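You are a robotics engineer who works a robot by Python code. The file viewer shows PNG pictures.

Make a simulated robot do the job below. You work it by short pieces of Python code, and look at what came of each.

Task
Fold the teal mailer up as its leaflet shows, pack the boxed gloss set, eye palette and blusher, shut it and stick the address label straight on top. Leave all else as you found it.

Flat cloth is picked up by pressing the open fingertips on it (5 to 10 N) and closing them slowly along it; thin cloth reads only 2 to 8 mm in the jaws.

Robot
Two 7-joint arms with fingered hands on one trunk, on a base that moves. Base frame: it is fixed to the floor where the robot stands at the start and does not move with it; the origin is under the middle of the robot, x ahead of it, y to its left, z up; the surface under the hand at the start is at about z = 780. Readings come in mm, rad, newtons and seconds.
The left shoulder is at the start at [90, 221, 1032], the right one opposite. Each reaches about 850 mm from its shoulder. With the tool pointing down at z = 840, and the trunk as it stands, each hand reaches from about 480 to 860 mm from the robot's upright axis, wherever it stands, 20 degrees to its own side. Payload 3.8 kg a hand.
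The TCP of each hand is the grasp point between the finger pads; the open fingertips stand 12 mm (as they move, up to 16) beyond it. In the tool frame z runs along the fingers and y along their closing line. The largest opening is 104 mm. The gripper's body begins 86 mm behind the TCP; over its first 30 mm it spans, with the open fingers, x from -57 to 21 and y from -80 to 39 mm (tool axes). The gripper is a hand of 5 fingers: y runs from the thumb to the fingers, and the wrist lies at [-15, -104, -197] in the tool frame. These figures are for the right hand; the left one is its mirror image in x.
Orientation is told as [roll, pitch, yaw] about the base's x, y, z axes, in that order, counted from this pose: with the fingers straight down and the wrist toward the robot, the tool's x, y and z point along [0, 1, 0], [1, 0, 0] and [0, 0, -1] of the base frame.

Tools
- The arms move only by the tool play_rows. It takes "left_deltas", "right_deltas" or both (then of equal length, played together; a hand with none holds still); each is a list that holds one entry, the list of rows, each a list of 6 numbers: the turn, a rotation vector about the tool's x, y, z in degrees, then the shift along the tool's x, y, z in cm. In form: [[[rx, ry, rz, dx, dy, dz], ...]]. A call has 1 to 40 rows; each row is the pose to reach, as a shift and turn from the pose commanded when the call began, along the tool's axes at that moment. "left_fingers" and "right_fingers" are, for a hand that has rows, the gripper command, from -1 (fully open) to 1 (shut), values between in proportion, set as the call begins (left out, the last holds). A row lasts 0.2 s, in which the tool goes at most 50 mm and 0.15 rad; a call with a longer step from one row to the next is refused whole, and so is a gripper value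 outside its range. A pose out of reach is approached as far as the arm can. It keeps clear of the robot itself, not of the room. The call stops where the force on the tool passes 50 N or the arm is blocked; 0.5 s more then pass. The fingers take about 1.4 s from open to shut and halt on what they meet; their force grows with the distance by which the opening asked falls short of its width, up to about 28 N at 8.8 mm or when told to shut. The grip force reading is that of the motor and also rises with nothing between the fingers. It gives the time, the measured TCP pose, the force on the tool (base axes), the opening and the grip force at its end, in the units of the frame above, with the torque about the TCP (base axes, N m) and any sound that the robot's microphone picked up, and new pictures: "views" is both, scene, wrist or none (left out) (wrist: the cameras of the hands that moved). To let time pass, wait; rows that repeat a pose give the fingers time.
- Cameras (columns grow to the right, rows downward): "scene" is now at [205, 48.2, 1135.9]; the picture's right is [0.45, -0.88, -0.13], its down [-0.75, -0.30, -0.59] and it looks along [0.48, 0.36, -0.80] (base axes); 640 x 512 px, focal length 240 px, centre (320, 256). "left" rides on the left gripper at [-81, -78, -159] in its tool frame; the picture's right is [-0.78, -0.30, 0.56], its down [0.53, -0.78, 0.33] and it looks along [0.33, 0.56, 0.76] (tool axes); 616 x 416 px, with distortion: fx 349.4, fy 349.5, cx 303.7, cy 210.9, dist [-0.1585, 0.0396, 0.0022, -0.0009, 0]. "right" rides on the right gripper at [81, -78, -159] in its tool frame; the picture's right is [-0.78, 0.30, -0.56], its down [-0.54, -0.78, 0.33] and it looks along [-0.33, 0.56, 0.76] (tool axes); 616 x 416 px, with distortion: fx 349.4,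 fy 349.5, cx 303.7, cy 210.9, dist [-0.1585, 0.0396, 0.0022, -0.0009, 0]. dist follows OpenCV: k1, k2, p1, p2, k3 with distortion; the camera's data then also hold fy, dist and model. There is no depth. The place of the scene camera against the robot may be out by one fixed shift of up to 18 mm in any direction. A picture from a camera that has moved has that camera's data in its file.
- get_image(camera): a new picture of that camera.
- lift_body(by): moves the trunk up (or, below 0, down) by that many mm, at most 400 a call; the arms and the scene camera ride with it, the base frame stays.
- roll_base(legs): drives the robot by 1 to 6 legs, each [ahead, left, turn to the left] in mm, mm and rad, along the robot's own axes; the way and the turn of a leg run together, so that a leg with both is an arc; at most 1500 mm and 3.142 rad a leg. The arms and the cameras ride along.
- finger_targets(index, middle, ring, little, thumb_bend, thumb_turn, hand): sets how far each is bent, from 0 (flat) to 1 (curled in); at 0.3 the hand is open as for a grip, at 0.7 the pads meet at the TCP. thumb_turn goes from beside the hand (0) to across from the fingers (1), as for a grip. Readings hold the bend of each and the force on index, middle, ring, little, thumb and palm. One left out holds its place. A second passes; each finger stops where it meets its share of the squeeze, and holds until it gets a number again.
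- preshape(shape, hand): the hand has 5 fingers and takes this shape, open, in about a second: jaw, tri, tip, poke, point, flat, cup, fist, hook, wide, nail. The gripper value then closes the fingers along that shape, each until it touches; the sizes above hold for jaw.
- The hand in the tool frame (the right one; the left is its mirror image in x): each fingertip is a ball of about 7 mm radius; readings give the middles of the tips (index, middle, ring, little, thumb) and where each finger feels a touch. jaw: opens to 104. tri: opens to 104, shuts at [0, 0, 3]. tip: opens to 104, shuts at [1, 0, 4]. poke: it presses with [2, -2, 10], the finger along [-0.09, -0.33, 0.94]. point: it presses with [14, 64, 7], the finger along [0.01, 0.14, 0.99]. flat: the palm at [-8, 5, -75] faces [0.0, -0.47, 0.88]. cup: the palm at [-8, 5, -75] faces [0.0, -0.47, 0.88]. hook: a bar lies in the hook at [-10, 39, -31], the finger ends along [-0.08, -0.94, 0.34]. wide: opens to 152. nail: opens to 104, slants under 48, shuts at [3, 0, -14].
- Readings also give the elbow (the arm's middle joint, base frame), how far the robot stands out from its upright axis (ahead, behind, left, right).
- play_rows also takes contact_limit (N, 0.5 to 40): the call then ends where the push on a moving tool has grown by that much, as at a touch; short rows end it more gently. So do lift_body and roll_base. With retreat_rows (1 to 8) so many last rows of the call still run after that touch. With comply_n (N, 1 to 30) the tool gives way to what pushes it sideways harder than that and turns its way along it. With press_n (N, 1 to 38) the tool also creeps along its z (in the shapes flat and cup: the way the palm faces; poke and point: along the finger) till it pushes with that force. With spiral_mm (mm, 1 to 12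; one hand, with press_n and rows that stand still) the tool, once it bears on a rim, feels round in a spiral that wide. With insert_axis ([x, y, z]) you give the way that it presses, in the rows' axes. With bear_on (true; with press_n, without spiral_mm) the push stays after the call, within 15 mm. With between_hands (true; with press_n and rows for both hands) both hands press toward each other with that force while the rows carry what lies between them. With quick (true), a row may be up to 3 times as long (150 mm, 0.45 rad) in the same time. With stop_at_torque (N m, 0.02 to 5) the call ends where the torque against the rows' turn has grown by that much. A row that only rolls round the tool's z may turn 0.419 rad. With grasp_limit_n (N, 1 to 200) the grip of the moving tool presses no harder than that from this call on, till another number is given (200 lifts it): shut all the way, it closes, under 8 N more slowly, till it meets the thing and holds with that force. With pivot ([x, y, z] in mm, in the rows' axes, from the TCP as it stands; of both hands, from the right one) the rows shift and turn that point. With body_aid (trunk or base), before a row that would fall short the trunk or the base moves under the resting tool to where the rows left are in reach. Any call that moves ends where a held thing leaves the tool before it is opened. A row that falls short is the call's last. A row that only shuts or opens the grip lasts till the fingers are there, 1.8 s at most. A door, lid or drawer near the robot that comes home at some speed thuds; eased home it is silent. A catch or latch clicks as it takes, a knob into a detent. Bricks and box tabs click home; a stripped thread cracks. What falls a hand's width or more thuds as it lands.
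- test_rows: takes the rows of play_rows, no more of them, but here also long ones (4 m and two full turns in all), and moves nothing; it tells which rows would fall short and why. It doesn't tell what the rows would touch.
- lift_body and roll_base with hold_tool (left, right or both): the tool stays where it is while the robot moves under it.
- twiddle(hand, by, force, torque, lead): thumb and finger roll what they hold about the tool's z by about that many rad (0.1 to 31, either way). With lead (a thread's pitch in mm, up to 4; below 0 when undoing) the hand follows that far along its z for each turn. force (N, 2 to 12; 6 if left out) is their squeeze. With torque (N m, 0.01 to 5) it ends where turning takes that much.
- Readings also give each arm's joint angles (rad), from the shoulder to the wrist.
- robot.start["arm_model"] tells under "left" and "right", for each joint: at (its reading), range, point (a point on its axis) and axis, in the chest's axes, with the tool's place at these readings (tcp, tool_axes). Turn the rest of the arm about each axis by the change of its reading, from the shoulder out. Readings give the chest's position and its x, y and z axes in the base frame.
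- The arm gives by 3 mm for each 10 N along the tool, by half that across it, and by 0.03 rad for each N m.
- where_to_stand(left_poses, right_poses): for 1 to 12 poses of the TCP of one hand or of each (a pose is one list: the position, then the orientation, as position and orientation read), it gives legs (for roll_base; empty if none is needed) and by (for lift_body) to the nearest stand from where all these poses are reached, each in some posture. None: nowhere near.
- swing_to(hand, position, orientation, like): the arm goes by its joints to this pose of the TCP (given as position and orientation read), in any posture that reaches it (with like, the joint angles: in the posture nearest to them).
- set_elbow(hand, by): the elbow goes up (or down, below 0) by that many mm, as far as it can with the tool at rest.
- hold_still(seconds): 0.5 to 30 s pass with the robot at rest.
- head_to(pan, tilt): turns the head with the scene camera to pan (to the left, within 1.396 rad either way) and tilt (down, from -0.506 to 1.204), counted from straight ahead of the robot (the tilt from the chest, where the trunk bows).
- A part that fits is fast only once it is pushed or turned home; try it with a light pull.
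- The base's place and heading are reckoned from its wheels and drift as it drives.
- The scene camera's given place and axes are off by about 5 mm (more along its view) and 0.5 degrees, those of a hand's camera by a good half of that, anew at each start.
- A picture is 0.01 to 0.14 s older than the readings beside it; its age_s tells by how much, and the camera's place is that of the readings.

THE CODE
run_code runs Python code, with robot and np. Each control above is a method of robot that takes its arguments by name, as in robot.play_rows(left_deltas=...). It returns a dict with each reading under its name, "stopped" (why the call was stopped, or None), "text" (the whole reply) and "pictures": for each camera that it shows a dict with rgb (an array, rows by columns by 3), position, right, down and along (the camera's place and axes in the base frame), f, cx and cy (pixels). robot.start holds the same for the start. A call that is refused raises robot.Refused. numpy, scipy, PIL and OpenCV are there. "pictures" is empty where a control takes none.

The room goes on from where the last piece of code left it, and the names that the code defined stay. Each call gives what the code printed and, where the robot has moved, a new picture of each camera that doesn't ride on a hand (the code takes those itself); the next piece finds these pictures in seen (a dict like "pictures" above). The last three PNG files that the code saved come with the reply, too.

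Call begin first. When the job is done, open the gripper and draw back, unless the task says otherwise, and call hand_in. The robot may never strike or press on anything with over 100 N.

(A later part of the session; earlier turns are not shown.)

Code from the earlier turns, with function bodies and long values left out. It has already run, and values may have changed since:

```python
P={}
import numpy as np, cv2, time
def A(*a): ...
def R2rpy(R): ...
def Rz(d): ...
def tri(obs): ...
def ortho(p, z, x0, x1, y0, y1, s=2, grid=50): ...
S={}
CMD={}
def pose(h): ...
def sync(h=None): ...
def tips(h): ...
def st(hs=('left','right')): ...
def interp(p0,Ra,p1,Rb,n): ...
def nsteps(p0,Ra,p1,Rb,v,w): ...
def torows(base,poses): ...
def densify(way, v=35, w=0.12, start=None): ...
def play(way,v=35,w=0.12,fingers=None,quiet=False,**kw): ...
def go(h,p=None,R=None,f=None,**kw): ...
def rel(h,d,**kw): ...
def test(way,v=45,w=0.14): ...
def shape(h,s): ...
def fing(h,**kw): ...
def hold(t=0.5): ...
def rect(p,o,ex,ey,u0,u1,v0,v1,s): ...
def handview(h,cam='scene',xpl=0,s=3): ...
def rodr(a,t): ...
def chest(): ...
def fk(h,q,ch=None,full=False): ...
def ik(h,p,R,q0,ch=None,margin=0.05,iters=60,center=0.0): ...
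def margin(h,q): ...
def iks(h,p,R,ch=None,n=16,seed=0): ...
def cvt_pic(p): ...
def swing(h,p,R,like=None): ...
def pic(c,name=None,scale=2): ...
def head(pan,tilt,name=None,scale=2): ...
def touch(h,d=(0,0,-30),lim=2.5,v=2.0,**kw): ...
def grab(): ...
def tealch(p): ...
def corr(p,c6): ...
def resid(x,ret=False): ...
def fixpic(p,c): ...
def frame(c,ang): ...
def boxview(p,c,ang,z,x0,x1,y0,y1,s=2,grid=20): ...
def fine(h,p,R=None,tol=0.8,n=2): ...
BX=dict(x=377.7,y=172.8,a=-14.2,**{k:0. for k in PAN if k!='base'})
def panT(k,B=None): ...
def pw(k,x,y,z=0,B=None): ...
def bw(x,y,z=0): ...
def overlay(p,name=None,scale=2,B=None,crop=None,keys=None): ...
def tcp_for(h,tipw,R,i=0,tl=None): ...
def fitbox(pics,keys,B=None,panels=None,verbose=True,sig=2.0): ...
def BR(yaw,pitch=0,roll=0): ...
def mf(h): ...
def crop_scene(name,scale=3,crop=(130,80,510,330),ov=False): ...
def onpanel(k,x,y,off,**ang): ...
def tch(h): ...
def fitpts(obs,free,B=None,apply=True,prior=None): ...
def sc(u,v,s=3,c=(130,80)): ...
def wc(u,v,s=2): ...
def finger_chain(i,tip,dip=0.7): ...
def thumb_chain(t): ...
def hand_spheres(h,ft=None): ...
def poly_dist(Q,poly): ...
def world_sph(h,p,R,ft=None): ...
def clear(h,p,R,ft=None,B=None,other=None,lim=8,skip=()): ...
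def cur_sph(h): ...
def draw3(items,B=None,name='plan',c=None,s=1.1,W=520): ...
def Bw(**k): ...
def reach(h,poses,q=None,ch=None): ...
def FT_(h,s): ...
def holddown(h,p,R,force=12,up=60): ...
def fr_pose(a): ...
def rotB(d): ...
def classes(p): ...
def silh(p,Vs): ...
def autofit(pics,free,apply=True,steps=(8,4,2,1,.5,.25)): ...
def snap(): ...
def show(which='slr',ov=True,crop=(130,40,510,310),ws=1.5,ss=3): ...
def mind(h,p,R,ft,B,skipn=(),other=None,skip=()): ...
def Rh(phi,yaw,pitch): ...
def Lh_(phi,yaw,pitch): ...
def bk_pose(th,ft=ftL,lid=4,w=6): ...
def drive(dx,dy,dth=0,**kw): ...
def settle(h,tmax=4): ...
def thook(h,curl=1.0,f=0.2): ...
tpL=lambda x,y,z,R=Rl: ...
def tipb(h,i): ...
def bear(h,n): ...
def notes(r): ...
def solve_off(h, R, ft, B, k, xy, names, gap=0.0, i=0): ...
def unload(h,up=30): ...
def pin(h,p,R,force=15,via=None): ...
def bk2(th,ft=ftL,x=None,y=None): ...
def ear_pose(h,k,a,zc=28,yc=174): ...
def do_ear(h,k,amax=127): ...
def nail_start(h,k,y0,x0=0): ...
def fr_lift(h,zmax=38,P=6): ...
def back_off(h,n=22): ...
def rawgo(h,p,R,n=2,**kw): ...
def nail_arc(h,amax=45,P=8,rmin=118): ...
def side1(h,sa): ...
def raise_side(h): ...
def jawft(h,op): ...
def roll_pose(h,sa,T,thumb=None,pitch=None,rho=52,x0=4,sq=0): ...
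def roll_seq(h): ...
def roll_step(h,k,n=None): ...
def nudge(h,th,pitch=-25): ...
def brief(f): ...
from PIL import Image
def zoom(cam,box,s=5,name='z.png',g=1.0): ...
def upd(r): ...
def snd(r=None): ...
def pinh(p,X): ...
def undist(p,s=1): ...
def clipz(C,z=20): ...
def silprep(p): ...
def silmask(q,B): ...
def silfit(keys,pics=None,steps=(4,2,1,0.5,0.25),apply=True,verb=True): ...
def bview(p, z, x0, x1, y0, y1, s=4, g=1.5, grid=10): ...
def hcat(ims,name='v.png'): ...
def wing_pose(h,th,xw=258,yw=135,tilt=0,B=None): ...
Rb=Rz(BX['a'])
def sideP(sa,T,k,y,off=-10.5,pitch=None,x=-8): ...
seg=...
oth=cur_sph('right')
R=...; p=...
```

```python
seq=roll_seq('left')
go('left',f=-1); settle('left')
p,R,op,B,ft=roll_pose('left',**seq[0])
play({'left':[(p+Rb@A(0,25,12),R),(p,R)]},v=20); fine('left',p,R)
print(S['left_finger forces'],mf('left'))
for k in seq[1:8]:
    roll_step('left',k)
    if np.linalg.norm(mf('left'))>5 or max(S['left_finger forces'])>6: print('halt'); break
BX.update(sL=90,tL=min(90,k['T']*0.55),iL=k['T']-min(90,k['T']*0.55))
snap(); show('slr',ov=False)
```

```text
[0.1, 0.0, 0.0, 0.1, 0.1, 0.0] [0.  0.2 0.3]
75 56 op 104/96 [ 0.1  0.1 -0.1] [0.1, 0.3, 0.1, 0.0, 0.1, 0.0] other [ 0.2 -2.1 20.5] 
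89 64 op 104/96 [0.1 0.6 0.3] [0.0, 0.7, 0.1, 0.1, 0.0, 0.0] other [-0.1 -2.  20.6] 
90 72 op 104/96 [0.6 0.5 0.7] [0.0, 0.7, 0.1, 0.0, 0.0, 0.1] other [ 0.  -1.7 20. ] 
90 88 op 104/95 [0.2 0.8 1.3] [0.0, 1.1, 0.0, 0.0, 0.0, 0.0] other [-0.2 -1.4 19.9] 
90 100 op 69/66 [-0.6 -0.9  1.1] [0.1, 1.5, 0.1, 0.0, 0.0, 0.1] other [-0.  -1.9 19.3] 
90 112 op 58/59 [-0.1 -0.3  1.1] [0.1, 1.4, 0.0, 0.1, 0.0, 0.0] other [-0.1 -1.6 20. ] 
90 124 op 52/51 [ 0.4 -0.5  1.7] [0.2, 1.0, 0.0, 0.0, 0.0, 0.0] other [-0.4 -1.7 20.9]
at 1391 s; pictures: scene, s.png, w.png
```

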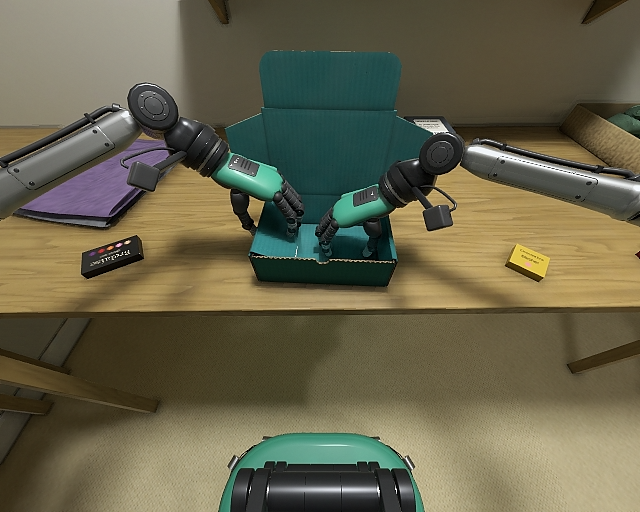

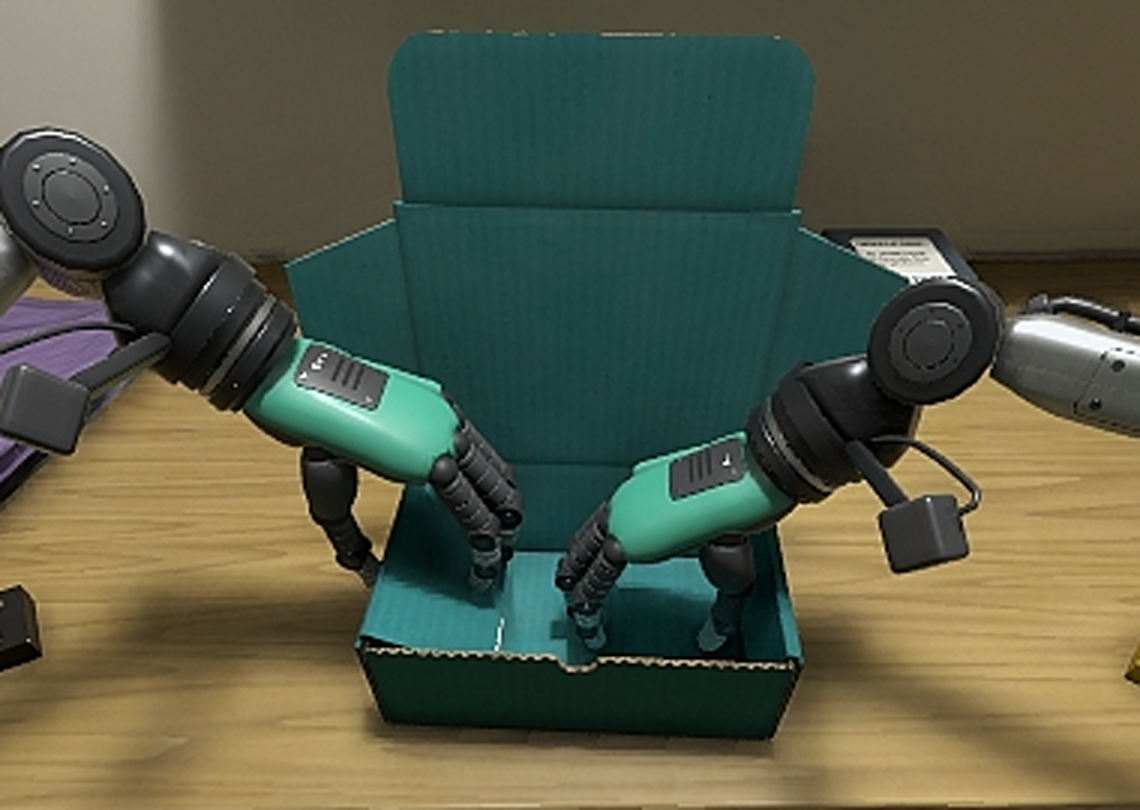

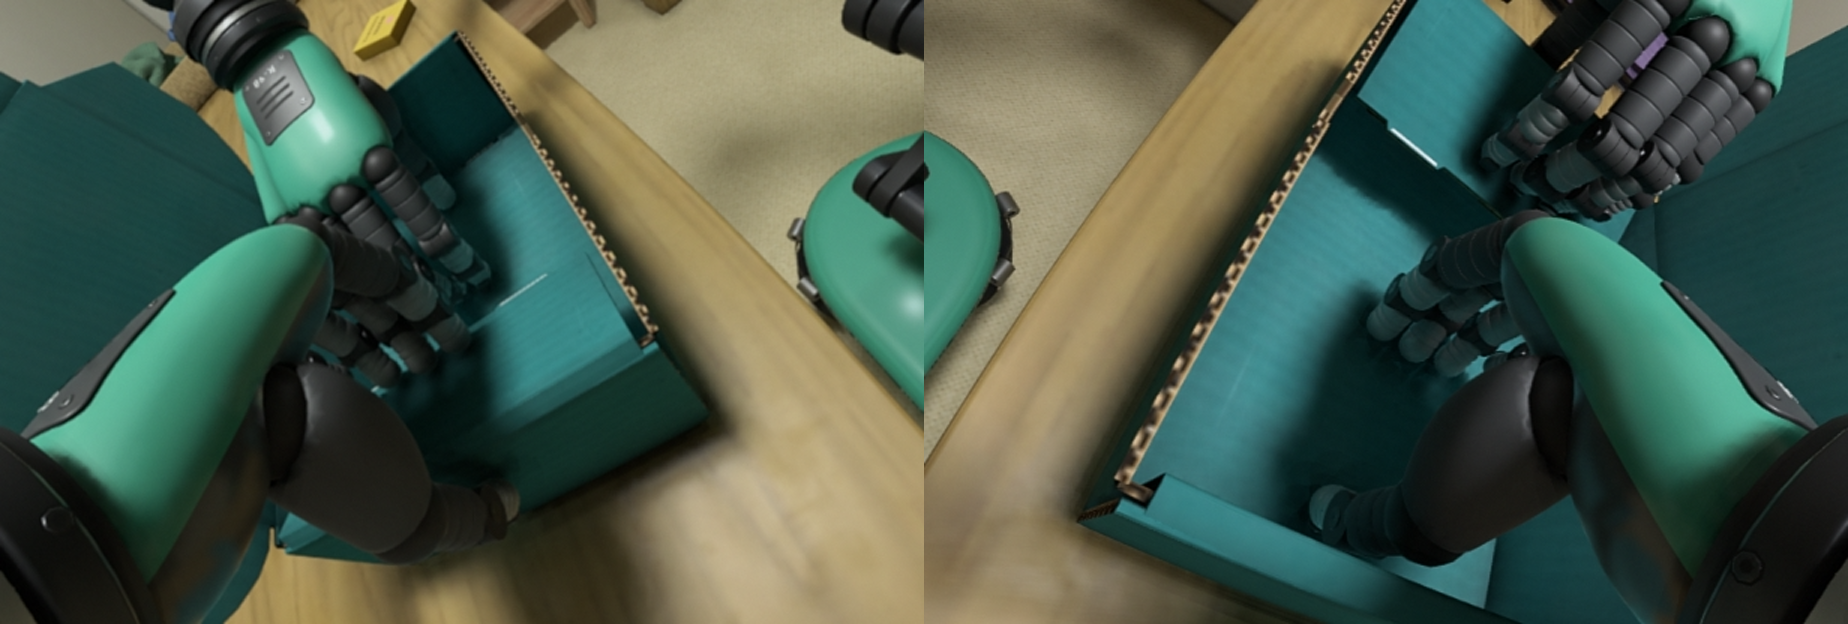

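```python
for k in seq[8:]:
    roll_step('left',k)
    if np.linalg.norm(mf('left'))>6 or max(S['left_finger forces'])>9: print('halt'); break
BX.update(sL=90,tL=min(90,k['T']*0.55),iL=k['T']-min(90,k['T']*0.55))
print([tipb('left',i).round(1) for i in range(5)])
snap(); show('slr',ov=False)
zoom('wr',(250,0,500,200),5,'z2.png',1.8)
```

```text
90 136 op 46/41 [-0.5  0.3  1.7] [0.2, 0.1, 1.0, 0.0, 0.9, 0.0] other [ 0.4 -1.1 20.2] 
90 147 op 39/35 [ 0.  -0.2  1.4] [0.8, 0.1, 0.6, 0.0, 0.4, 0.0] other [-0.2 -0.8 20.7] 
90 157 op 32/32 [ 0.2 -0.3  0.9] [1.0, 0.3, 0.0, 0.1, 0.3, 0.0] other [ 0.2 -1.  19.8] 
90 166 op 25/28 [0.3 0.1 1.8] [1.3, 0.1, 0.2, 0.0, 2.3, 0.0] other [-0.   0.  20.7] 
90 173 op 19/22 [ 0.3 -1.3  1.2] [0.8, 1.0, 0.0, 0.0, 0.3, 0.1] other [ 0.4 -0.7 21.2] 
90 180 op 13/13 [-1.4 -0.1  0.6] [2.2, 1.7, 0.6, 0.0, 3.5, 0.0] other [ 0.3 -0.7 19.1] 
[array([-11. ,  98.3,  25.5]), array([ 5.4, 98.7, 25.4]), array([21.4, 98.6, 29.4]), array([36.7, 99.9, 41.8]), array([ -5. , 126.4,  32.5])]
at 1405 s; pictures: scene, s.png, w.png, z2.png
```

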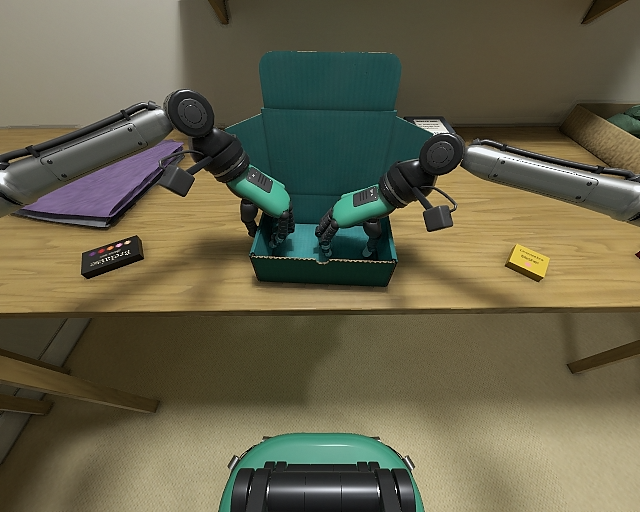

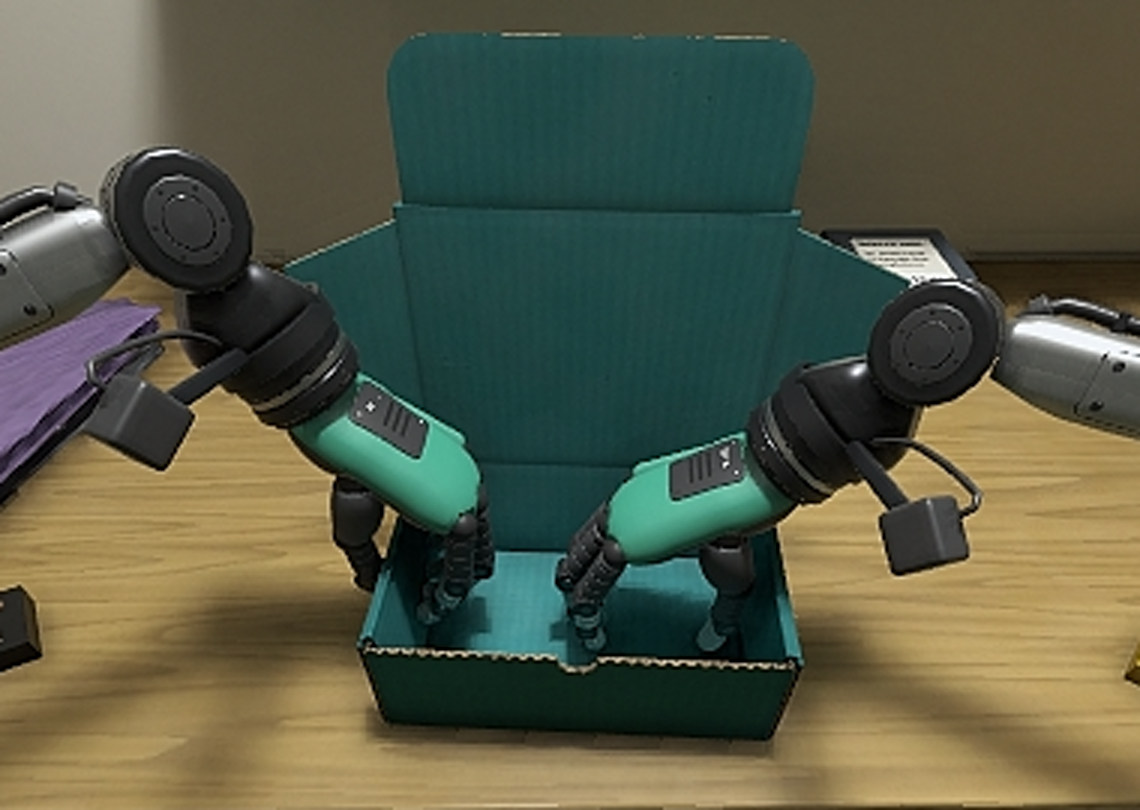

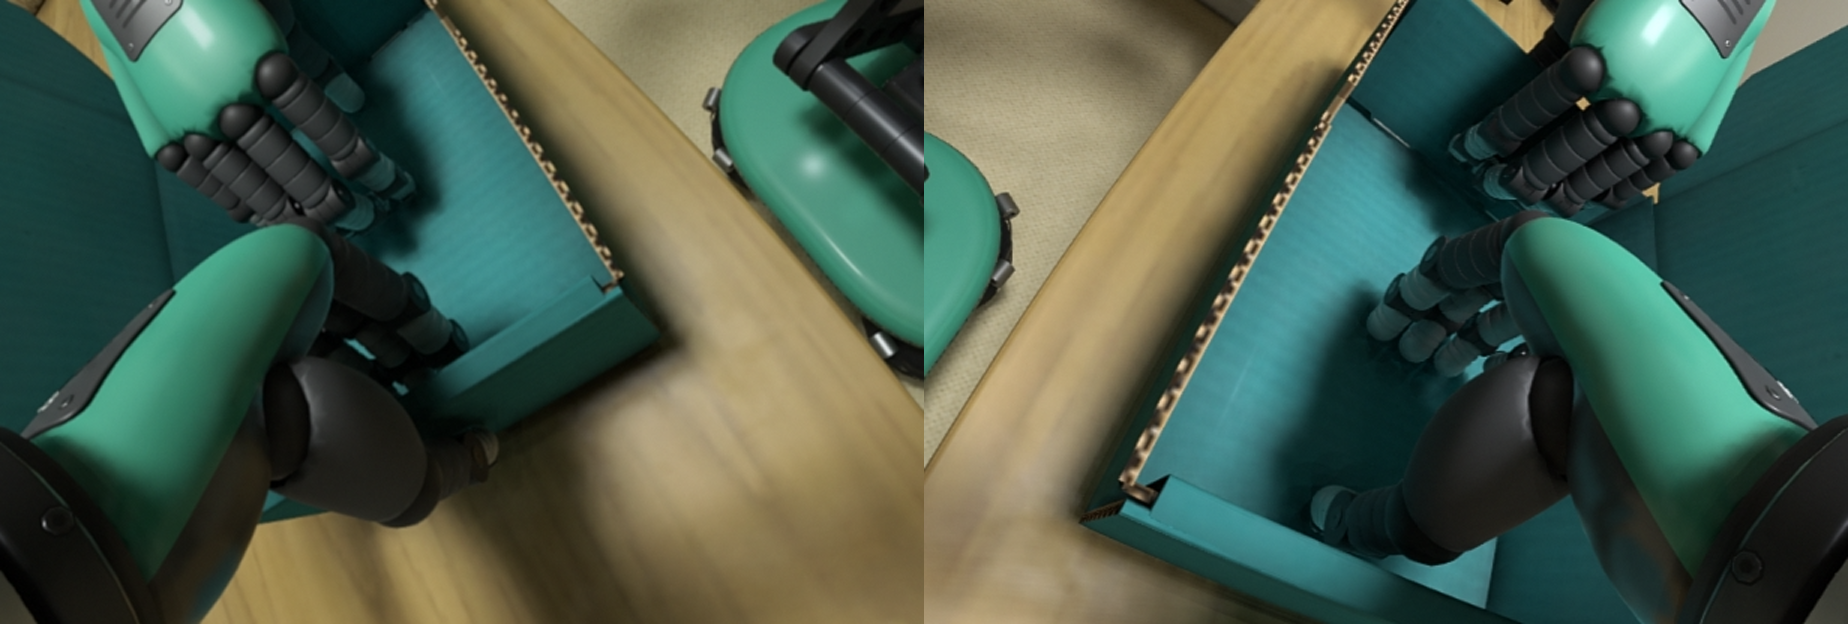

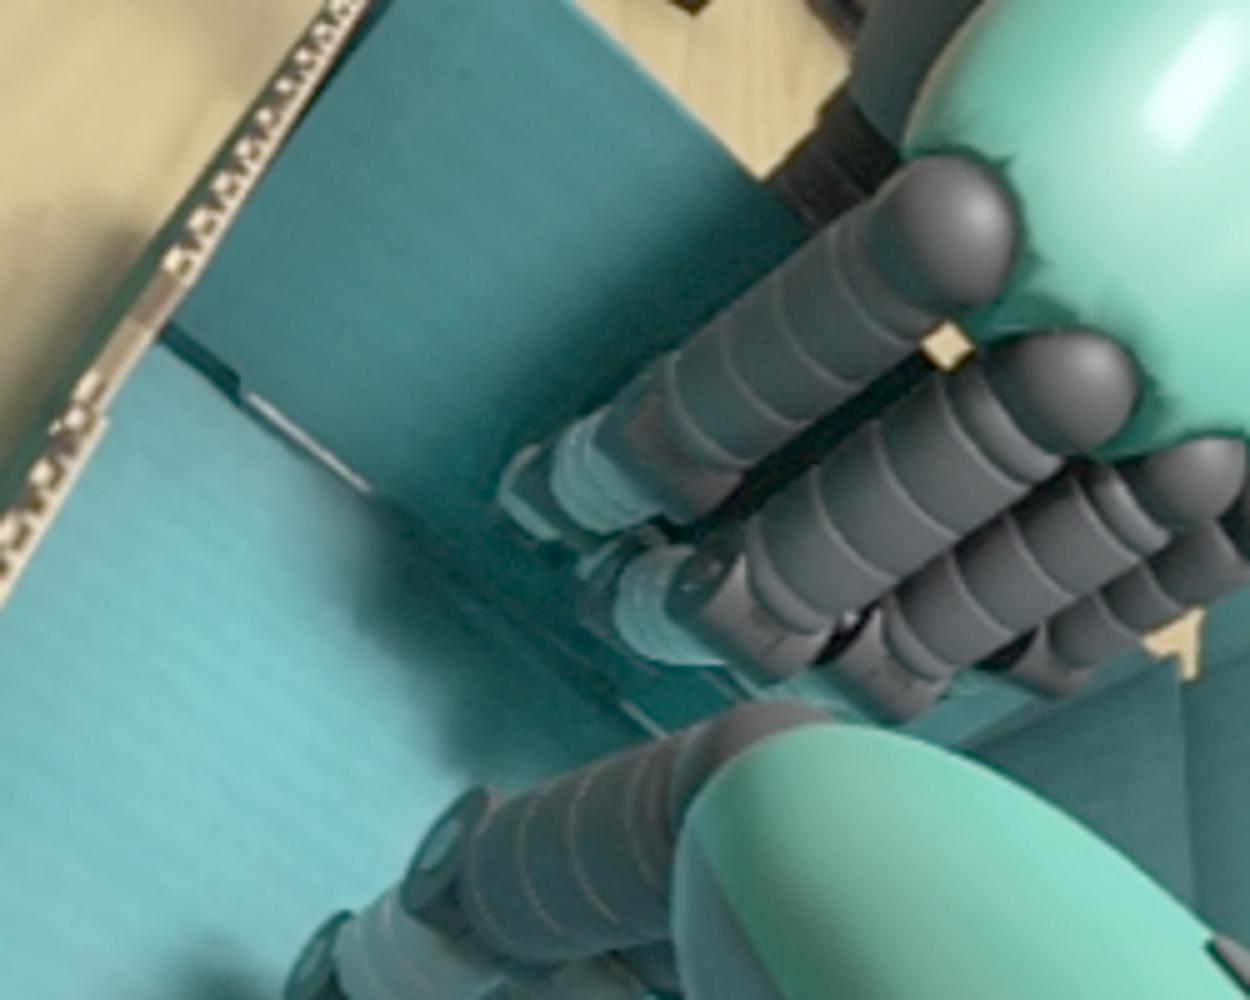

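```python
ims=[]
def crop(cam,box,s=4,g=1.8):
    x0,y0,x1,y1=box; a=((P[cam]['rgb'][y0:y1,x0:x1]/255.)**(1/g)*255).astype(np.uint8)
    return np.array(Image.fromarray(a).resize(((x1-x0)*s,(y1-y0)*s),Image.BICUBIC))
for o in (9.5,6,3):
    p,R=CMD['left']
    rawgo('left',p+Rb@A(0,0.7,0),R,5,left_fingers=1-o/52)
    print(o,S['left_opening'],S['left_finger forces'],mf('left'),[tipb('left',i).round(1)[1:] for i in (0,1,2,4)],snd())
    snap(); ims.append(crop('wr',(275,55,345,115),8))
hcat(ims)
```

```text
9.5 12.4 [4.2, 2.1, 0.8, 0.1, 6.9, 0.0] [ 0.4 -0.5 -0.2] [array([100.8,  25. ]), array([101.,  25.]), array([101.3,  28.6]), array([122.8,  30.6])] []
6 8.8 [3.5, 2.4, 0.5, 0.1, 6.4, 0.0] [ 1.2 -0.6 -0.1] [array([103.3,  26.4]), array([103.6,  25.1]), array([102.3,  29.7]), array([123.6,  31.8])] []
3 6.7 [6.7, 4.5, 1.4, 1.2, 10.8, 0.0] [ 0.4 -2.8 -0.1] [array([104.2,  26.1]), array([104.,  26.]), array([103.6,  30.5]), array([122.9,  31.4])] []
at 1411 s; pictures: scene, v.png
```

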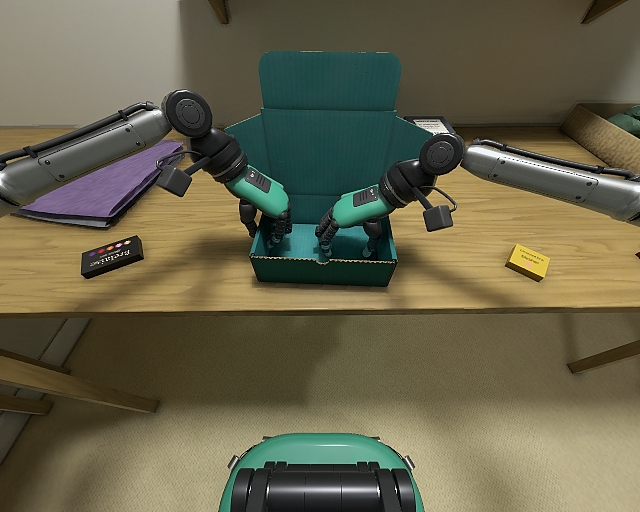

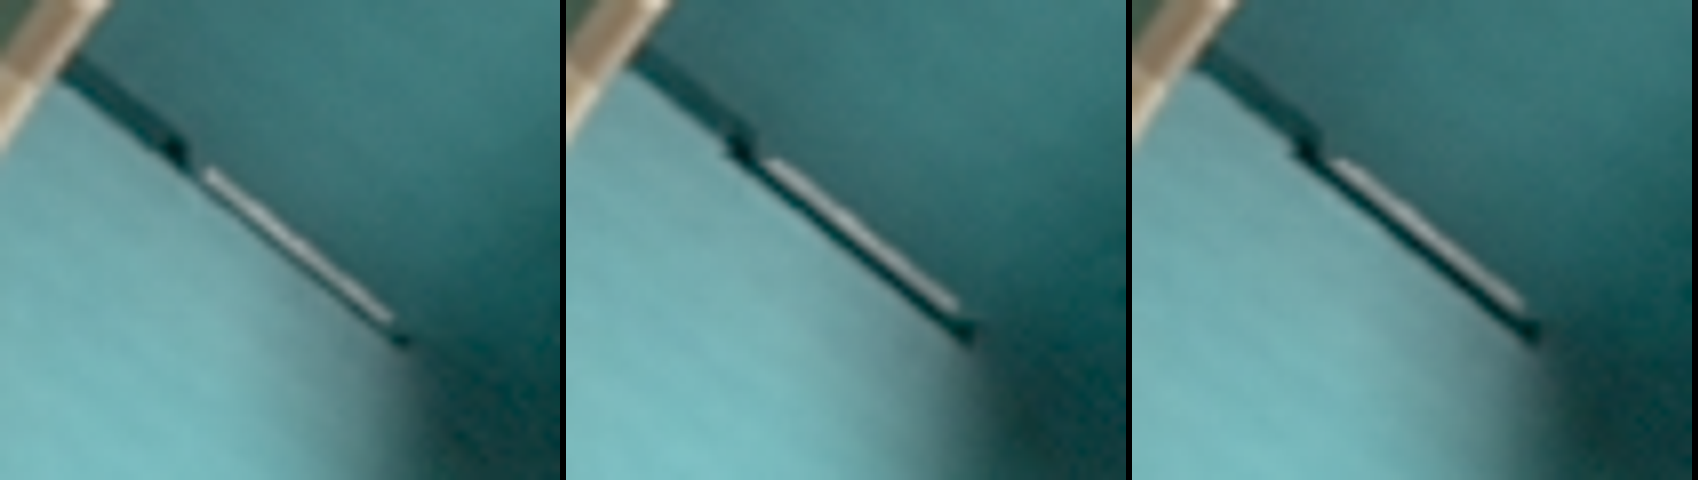

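```python
p,R=CMD['left']
rawgo('left',p+Rb@A(0,-0.7,0),R,5,left_fingers=1-6.5/52)
unload('right',30)
Rr=BR(88,-2.5)
go('right',bw(-8,-40,112),Rr,v=20)
print(S['left_opening'],S['left_finger forces'],[tipb('left',i).round(1)[1:] for i in (0,1,2,4)])
shape('right','point'); settle('right')
snap()
hcat([bview(P[k],77,-100,100,85,145,5) for k in ('s','wl','wr')])
ft=np.array(S['right_fingertips']); oth=cur_sph('left')
R=BR(60,0); p=tcp_for('right',bw(-55,112,84),R,0)
print(clear('right',p,R,ft=ft,other=oth,lim=30))
```

```text
!! right off by 9.1 mm 0.013 rad
6.9 [0.8, 0.7, 0.0, 0.6, 1.6, 0.1] [array([104.1,  26. ]), array([103.3,  25.1]), array([99.9, 29.1]), array([125.8,  30.2])]
idx3/tL:-1 idx3/iL:1 idx3/sL:2 idx3/feL:3 idx2/tL:13 idx2/iL:15 idx2/sL:16 idx2/feL:18 ring1/other:palm:20
at 1419 s; pictures: scene, v.png
```

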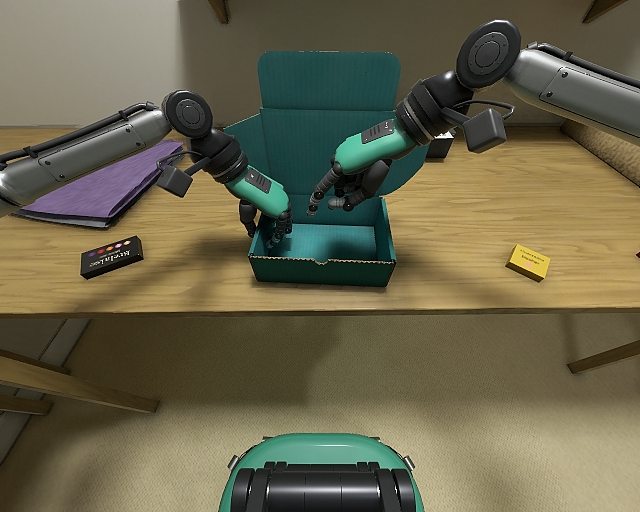

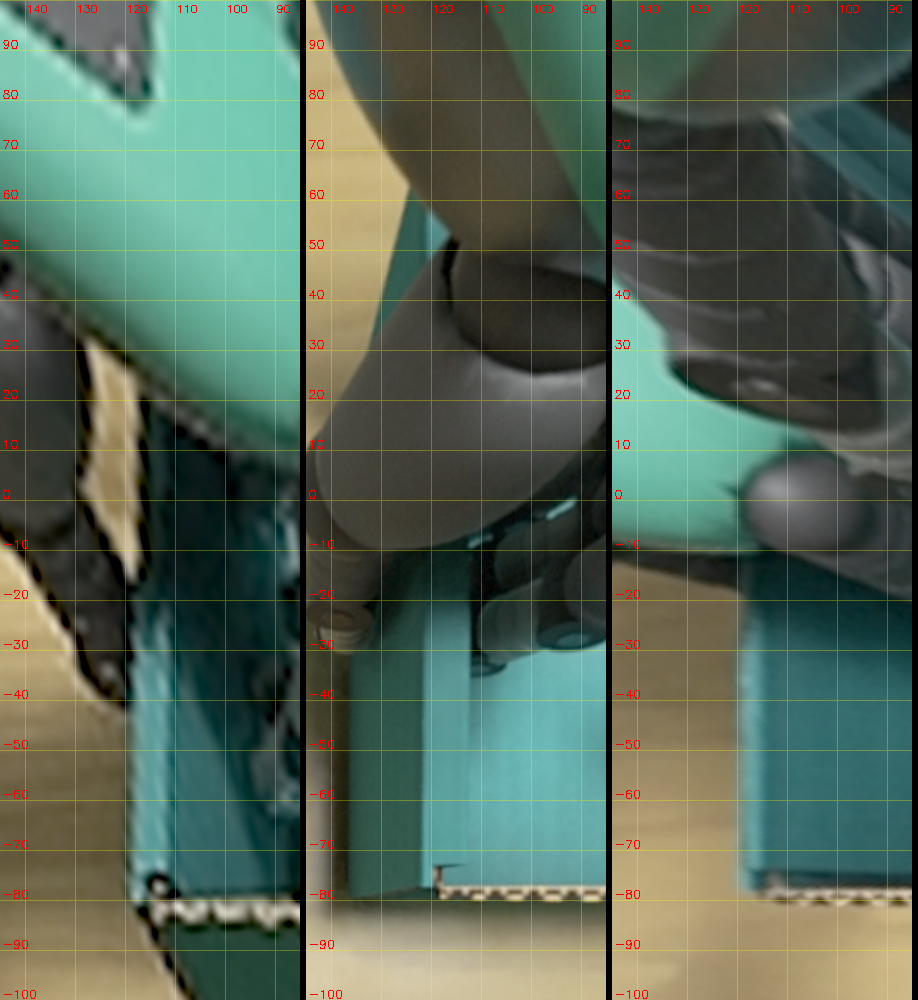

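```python
R=BR(60,0)
p=tcp_for('right',bw(-55,114,102),R,0)
p0=pose('right')[0]
play({'right':[(A(p0[0]-30,p0[1],p[2]+5),BR(70,0)),(p,R)]},v=25)
fine('right',p,R)
r=touch('right',(0,0,-22),lim=2.0,v=1.5)
print(tipb('right',0),mf('right'),tch('right'))
snap(); ims=[crop('wl',(280,130,440,290),4)]
for i in range(14):
    p,R=CMD['right']
    rawgo('right',p+Rb@A(0,-0.25,-1.0),R,3)
    F=mf('right'); t=tipb('right',0)
    print(i,'F',F,'tip',t,'Lop',S['left_opening'],S['left_finger forces'],snd())
    if F[2]>17 or t[2]<77.5: break
snap(); ims.append(crop('wl',(280,130,440,290),4)); hcat(ims); show('s',ov=False)
```

```text
[-53.5 114.2  84.1] [-0.1 -0.4  1.6] [[14.3, 62.5, 5.8], None, None, None, None]
0 F [ 0.6 -0.1  2.2] tip [-52.5 113.   82.4] Lop 5.3 [0.9, 0.7, 0.1, 0.1, 1.2, 0.0] []
1 F [0.2 0.2 3.6] tip [-52.5 113.   82.5] Lop 5.3 [0.9, 0.7, 0.1, 0.0, 1.3, 0.0] []
2 F [ 0.1 -0.6  4.5] tip [-52.6 113.   82. ] Lop 5.3 [0.8, 0.6, 0.0, 0.0, 1.4, 0.0] []
3 F [ 0.1 -1.4  6. ] tip [-54.5 113.4  82.8] Lop 5.3 [0.8, 0.5, 0.0, 0.1, 1.5, 0.0] []
4 F [ 0.2 -1.4  6.9] tip [-54.4 112.9  82.6] Lop 5.3 [0.8, 0.5, 0.0, 0.0, 1.4, 0.0] []
5 F [ 0.1 -1.1  6.6] tip [-54.4 111.8  81.4] Lop 5.3 [0.7, 0.4, 0.0, 0.0, 1.4, 0.0] []
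6 F [-0.3 -2.   8.2] tip [-52.7 111.9  81.1] Lop 5.2 [0.6, 0.5, 0.1, 0.0, 1.3, 0.1] []
7 F [-0.  -1.6  9.3] tip [-54.7 112.4  81.2] Lop 5.2 [0.6, 0.6, 0.1, 0.1, 1.6, 0.1] []
8 F [ 0.  -2.1 10. ] tip [-54.6 112.1  81.2] Lop 5.3 [0.4, 0.5, 0.0, 0.0, 1.8, 0.0] []
9 F [ 0.2 -2.3 11.6] tip [-53.9 111.2  81.1] Lop 6.5 [0.4, 0.2, 0.0, 0.0, 1.7, 0.0] []
10 F [-0.1 -2.2 12.7] tip [-54.1 113.3  80.5] Lop 6.6 [0.3, 0.1, 0.0, 0.0, 1.7, 0.1] []
   >>> heard: click, click
  >> heard: click, click
11 F [ 0.7 -1.7 12.3] tip [-55.3 112.6  80.7] Lop 6.6 [0.2, 0.2, 0.0, 0.0, 1.5, 0.0] ['heard: click, click']
12 F [-0.7 -1.5 13.1] tip [-53.8 112.8  81.1] Lop 6.6 [0.3, 0.3, 0.0, 0.0, 1.6, 0.0] []
13 F [-0.7 -2.1 14.6] tip [-54.5 111.6  80.8] Lop 6.6 [0.3, 0.2, 0.0, 0.1, 1.7, 0.1] []
at 1446 s; pictures: scene, v.png, s.png
```

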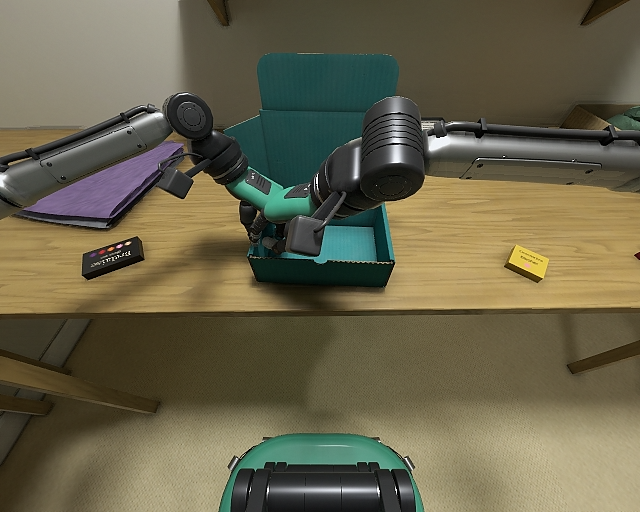

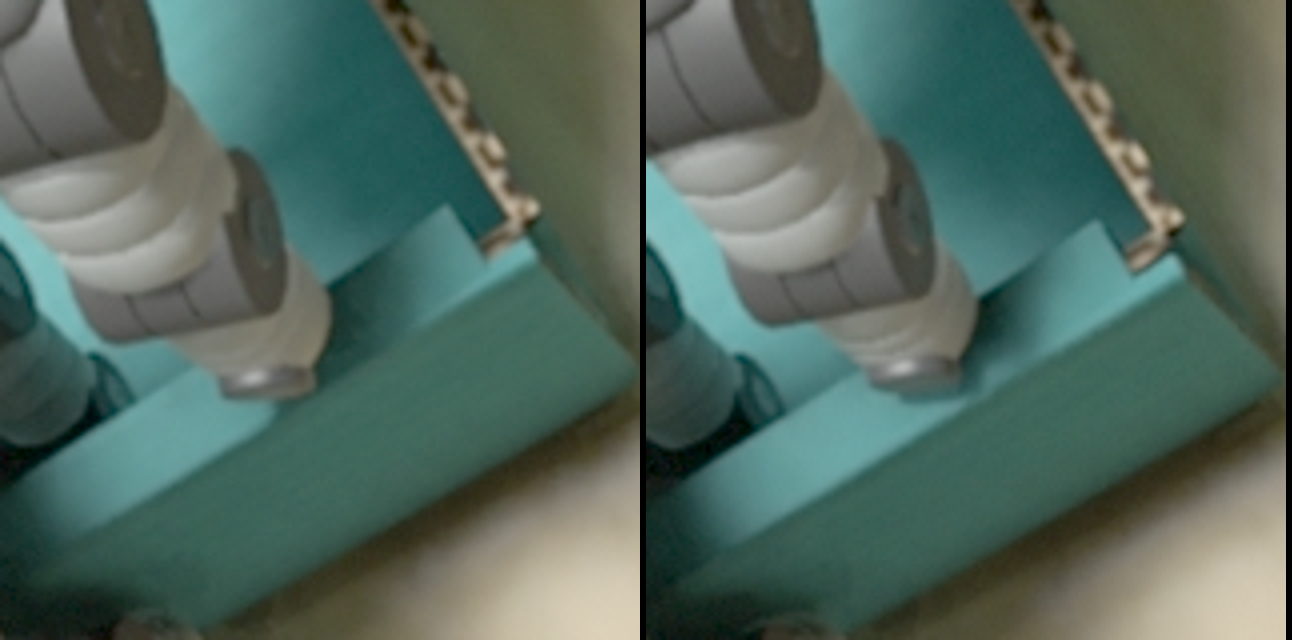

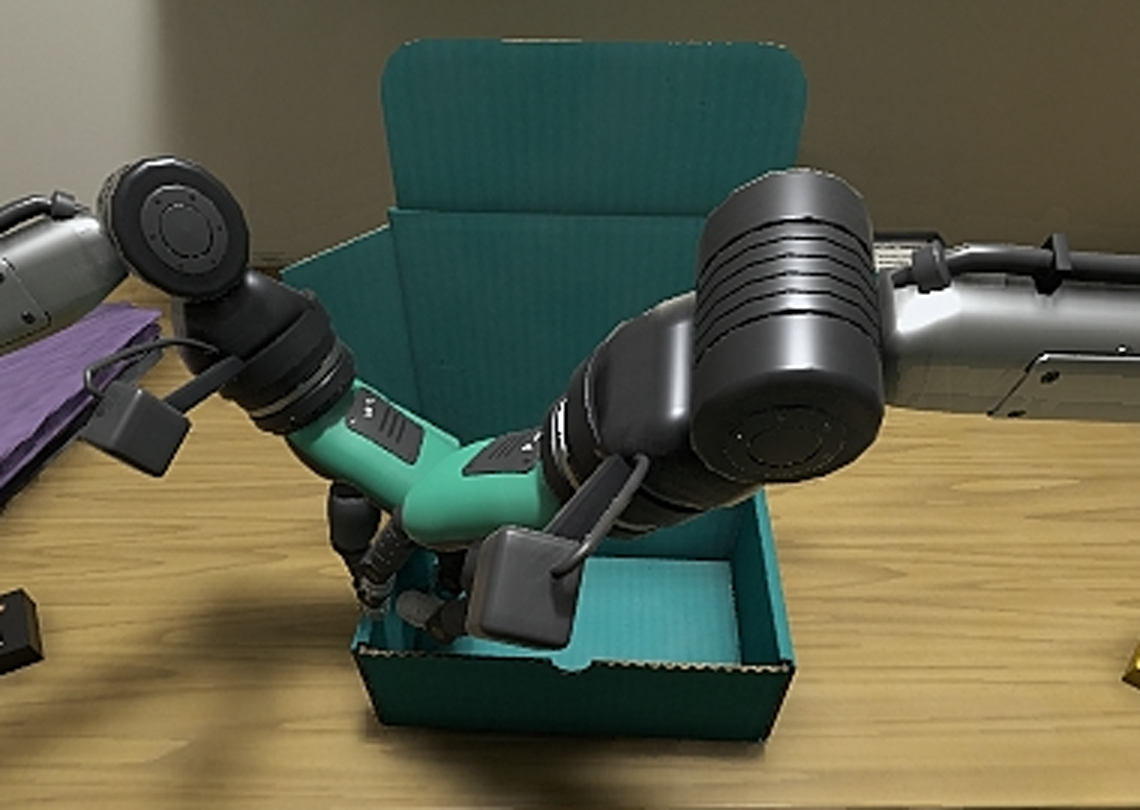

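```python
for dz in (3,3,4,6,10):
    p,R=CMD['right']; rawgo('right',p+A(0,0,dz),R,3)
print(mf('right'),S['left_finger forces'])
ft=np.array(S['right_fingertips'])
play({'right':[(tcp_for('right',bw(-60,60,125),BR(60,0),0),BR(60,0)),(tcp_for('right',bw(-30,-60,125),BR(30,0),0),BR(30,0)),(tcp_for('right',bw(-15,-112,104),BR(10,0),0),BR(10,0))]},v=30)
snap(); silfit(['x','y','a'],[P['s']],steps=(1,0.5))
hcat([bview(P[k],77,-100,100,-145,-85,5) for k in ('s','wl','wr')]); show('slr',ov=False); st(); print(tipb('right',0))
```

```text
[ 0.2 -0.3 -0.3] [0.6, 0.5, 0.0, 0.0, 1.3, 0.0]
silfit {'x': 367.0, 'y': 156.3, 'a': -4.1} gain 669
L p [368.8 268.4 814.4] rpy [  0.   11.2 -92.8] F [-0.2 -0.3 -1.1] op 6.6 ff [0.9, 0.7, 0.0, 0.0, 1.1, 0.1] q [1.59, 0.82, -1.29, 1.76, 1.71, -1.35, -0.71] elb [165.9 572.4 994.5]
R p [287.4  19.4 886.6] rpy [-0.1  0.3  7.2] F [-0.   0.3  0.4] op 95.8 ff [0.0, 0.1, 0.1, 0.0, 0.1, 0.0] q [1.96, 1.17, -1.51, 2.51, 1.13, -1.41, 1.24] elb [  80.4 -319.1 1060.8]
[ -11.  -116.7  101.9]
at 1454 s; pictures: scene, v.png, s.png, w.png
```

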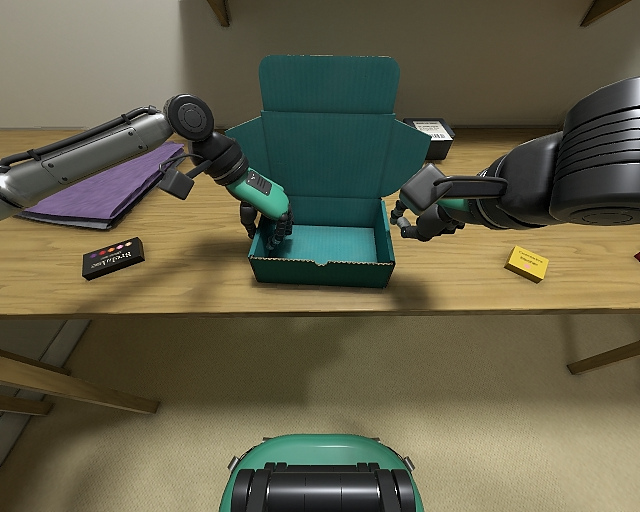

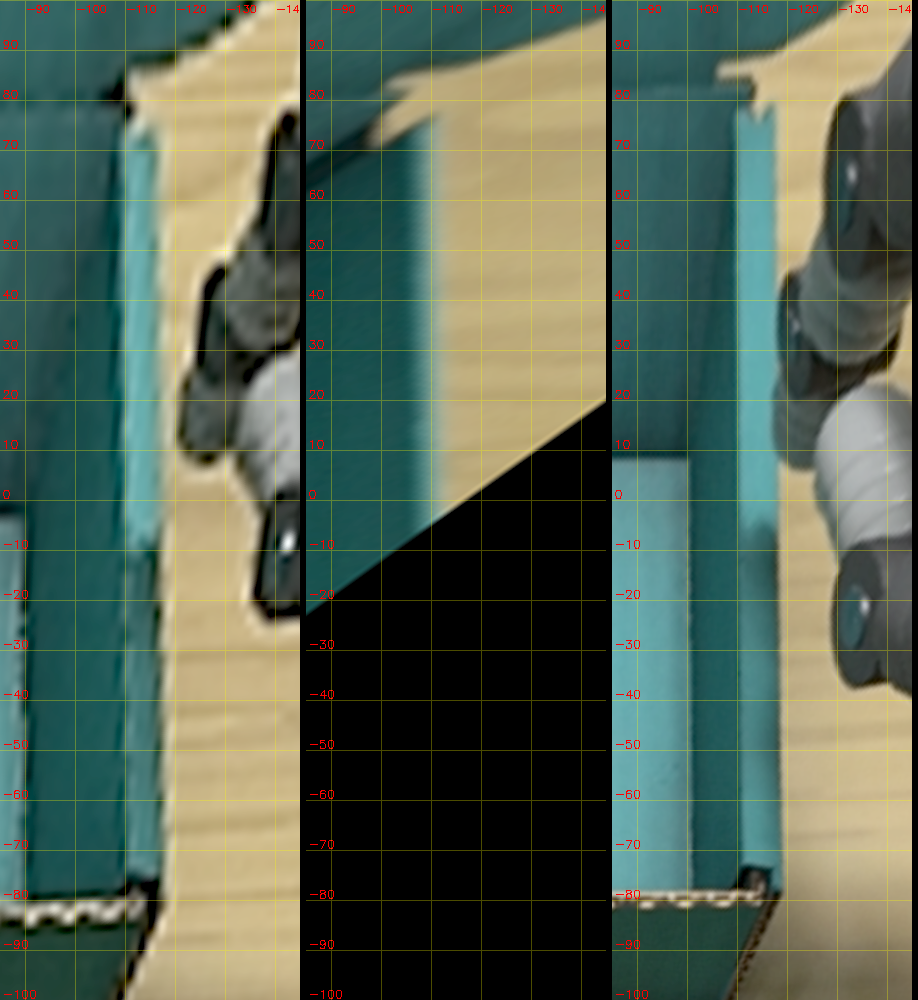

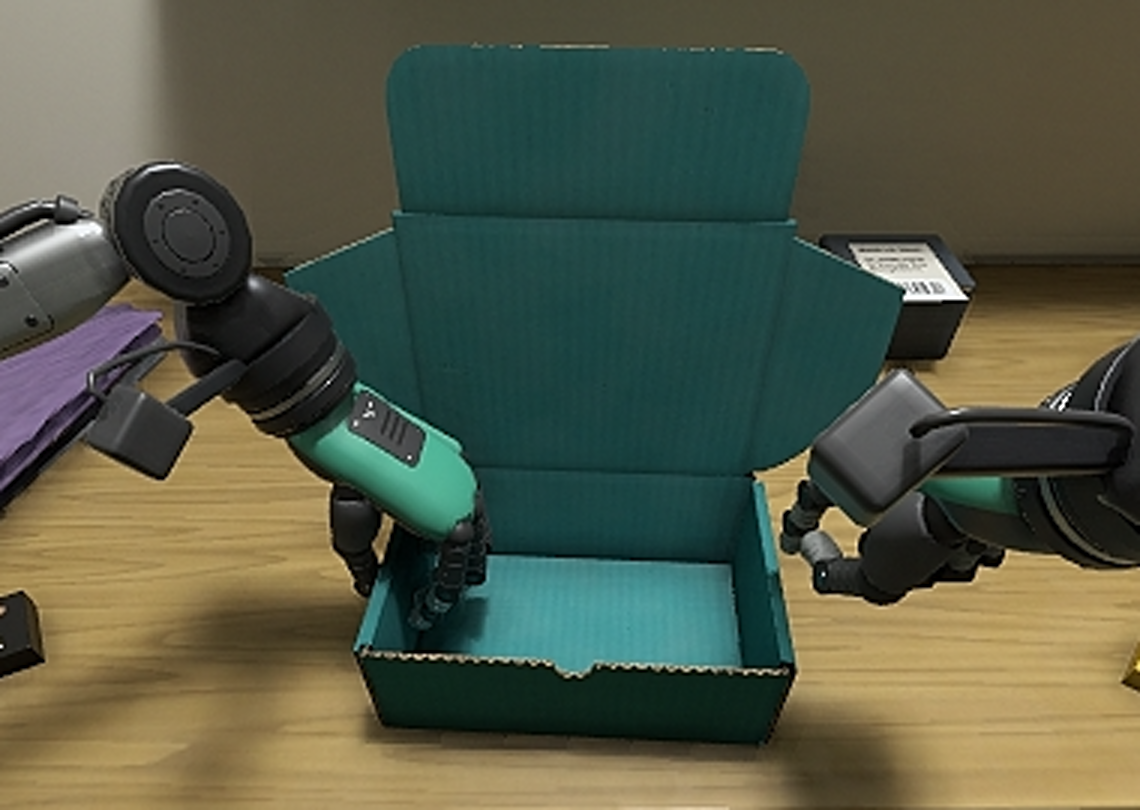

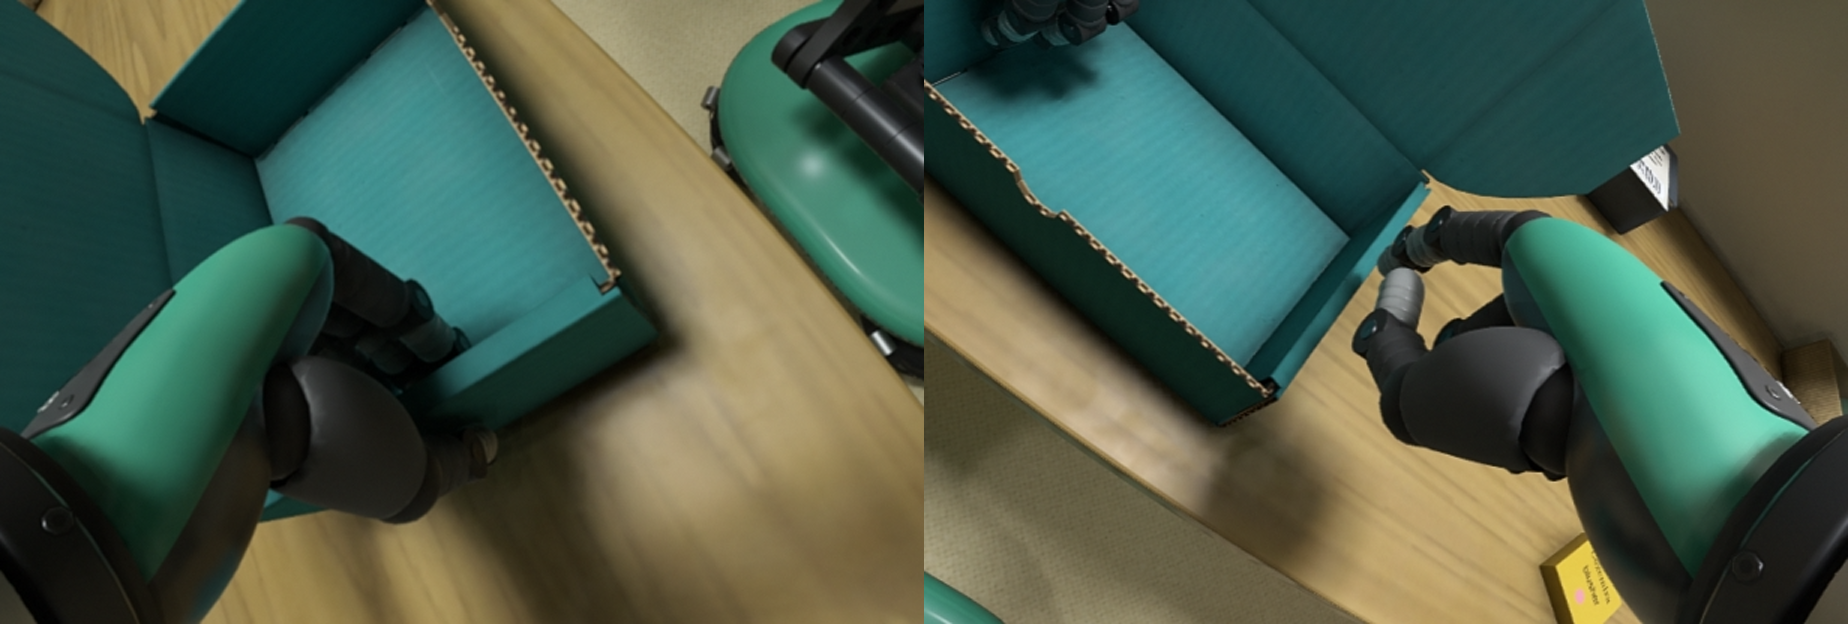

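```python
Rb=Rz(BX['a'])
R=BR(10,0); ft0=np.array([14.1,63,0.])
p=tcp_for('right',bw(-15,-112.6,96),R,tl=ft0)
go('right',p,R,v=8); fine('right',p,R)
r=touch('right',(0,0,-16),lim=2.0,v=1.5)
print(tipb('right',0),mf('right'),tch('right'))
for i in range(18):
    p,R=CMD['right']
    rawgo('right',p+Rb@A(-0.25,0,-1.0),R,3)
    F=mf('right'); t=tipb('right',0)
    print(i,'F',F,'tip',t,'left',mf('left'),snd())
    if snd(): 
        rawgo('right',CMD['right'][0]+A(0,0,-1),R,3); break
    if F[2]>22 or t[2]<77.5: break
snap(); show('slr',ov=False)
```

```text
>> right hand out of reach, approached as far as the arm can: row 1 (row 1: joint 4 at its end (1 is at the shoulder); short by 6.0 mm and 0.017 rad)
  !! right off by 9.9 mm 0.024 rad
  >> right hand out of reach, approached as far as the arm can: row 1 (row 1: joint 4 at its end (1 is at the shoulder); short by 8.0 mm and 0.017 rad)
  !! right off by 8.2 mm 0.016 rad
  >> right hand out of reach, approached as far as the arm can: row 1 (row 1: joint 4 at its end (1 is at the shoulder); short by 7.0 mm and 0.017 rad)
  !! right off by 6.2 mm 0.016 rad
[  -9.8 -113.1   83.3] [-0.1  0.1  0.1] None
0 F [ 0.1 -0.2  0.1] tip [  -9.  -112.1   82.7] left [-0.3 -0.1 -0.1] []
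1 F [-0.2  0.2  0.3] tip [ -11.5 -112.9   82.6] left [ 0.1 -0.4  0.6] []
2 F [-0.6 -0.1  2.3] tip [  -9.6 -114.1   80. ] left [ 0.3 -0.3 -0. ] []
3 F [-0.7 -0.3  2.8] tip [  -8.2 -112.9   80.9] left [ 0.6 -0.2 -0.1] []
4 F [-0.8 -0.5  4. ] tip [  -8.1 -112.5   80.1] left [ 0.1 -0.   0.4] []
5 F [-1.1 -0.4  5.6] tip [  -7.9 -112.4   80.1] left [ 0.4 -0.1  0. ] []
6 F [-0.8 -0.4  6.4] tip [  -7.6 -111.4   80.2] left [ 0.1  0.  -0.2] []
7 F [-1.9 -0.3  8.4] tip [  -9.2 -113.2   81. ] left [ 0.8 -0.4  0.5] []
8 F [-1.1  0.3  8.9] tip [  -8.9 -112.6   82. ] left [-0.  -0.1  0.2] []
9 F [-0.7 -0.1  9.1] tip [ -10.3 -113.5   80.8] left [ 0.4 -0.1  0.4] []
   >>> heard: click, click
10 F [-1.   0.2 10.5] tip [  -8.5 -111.3   79.6] left [-0.1 -0.3  0.2] []
11 F [-0.2 -0.4 11.8] tip [  -7.1 -112.2   79.4] left [-0.2 -0.2  0. ] []
12 F [-0.1 -0.8 13. ] tip [  -8.3 -112.1   80.6] left [ 0.7  0.1 -0.2] []
13 F [-1.  -0.7 15.4] tip [  -8.3 -112.1   80.7] left [ 0.7 -0.1 -0. ] []
14 F [-2.1 -1.5 16. ] tip [  -8.3 -112.8   80.3] left [ 0.9  0.1 -0.3] []
15 F [-2.5 -1.4 17.6] tip [  -8.3 -112.7   80.4] left [ 0.6 -0.1  0.2] []
16 F [-2.2 -1.1 18.3] tip [  -8.5 -111.3   80.9] left [ 0.5 -0.1  0.1] []
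17 F [-2.9 -1.4 20.8] tip [  -8.5 -110.5   79.4] left [ 0.9 -0.4 -0.1] []
at 1492 s; pictures: scene, s.png, w.png
```

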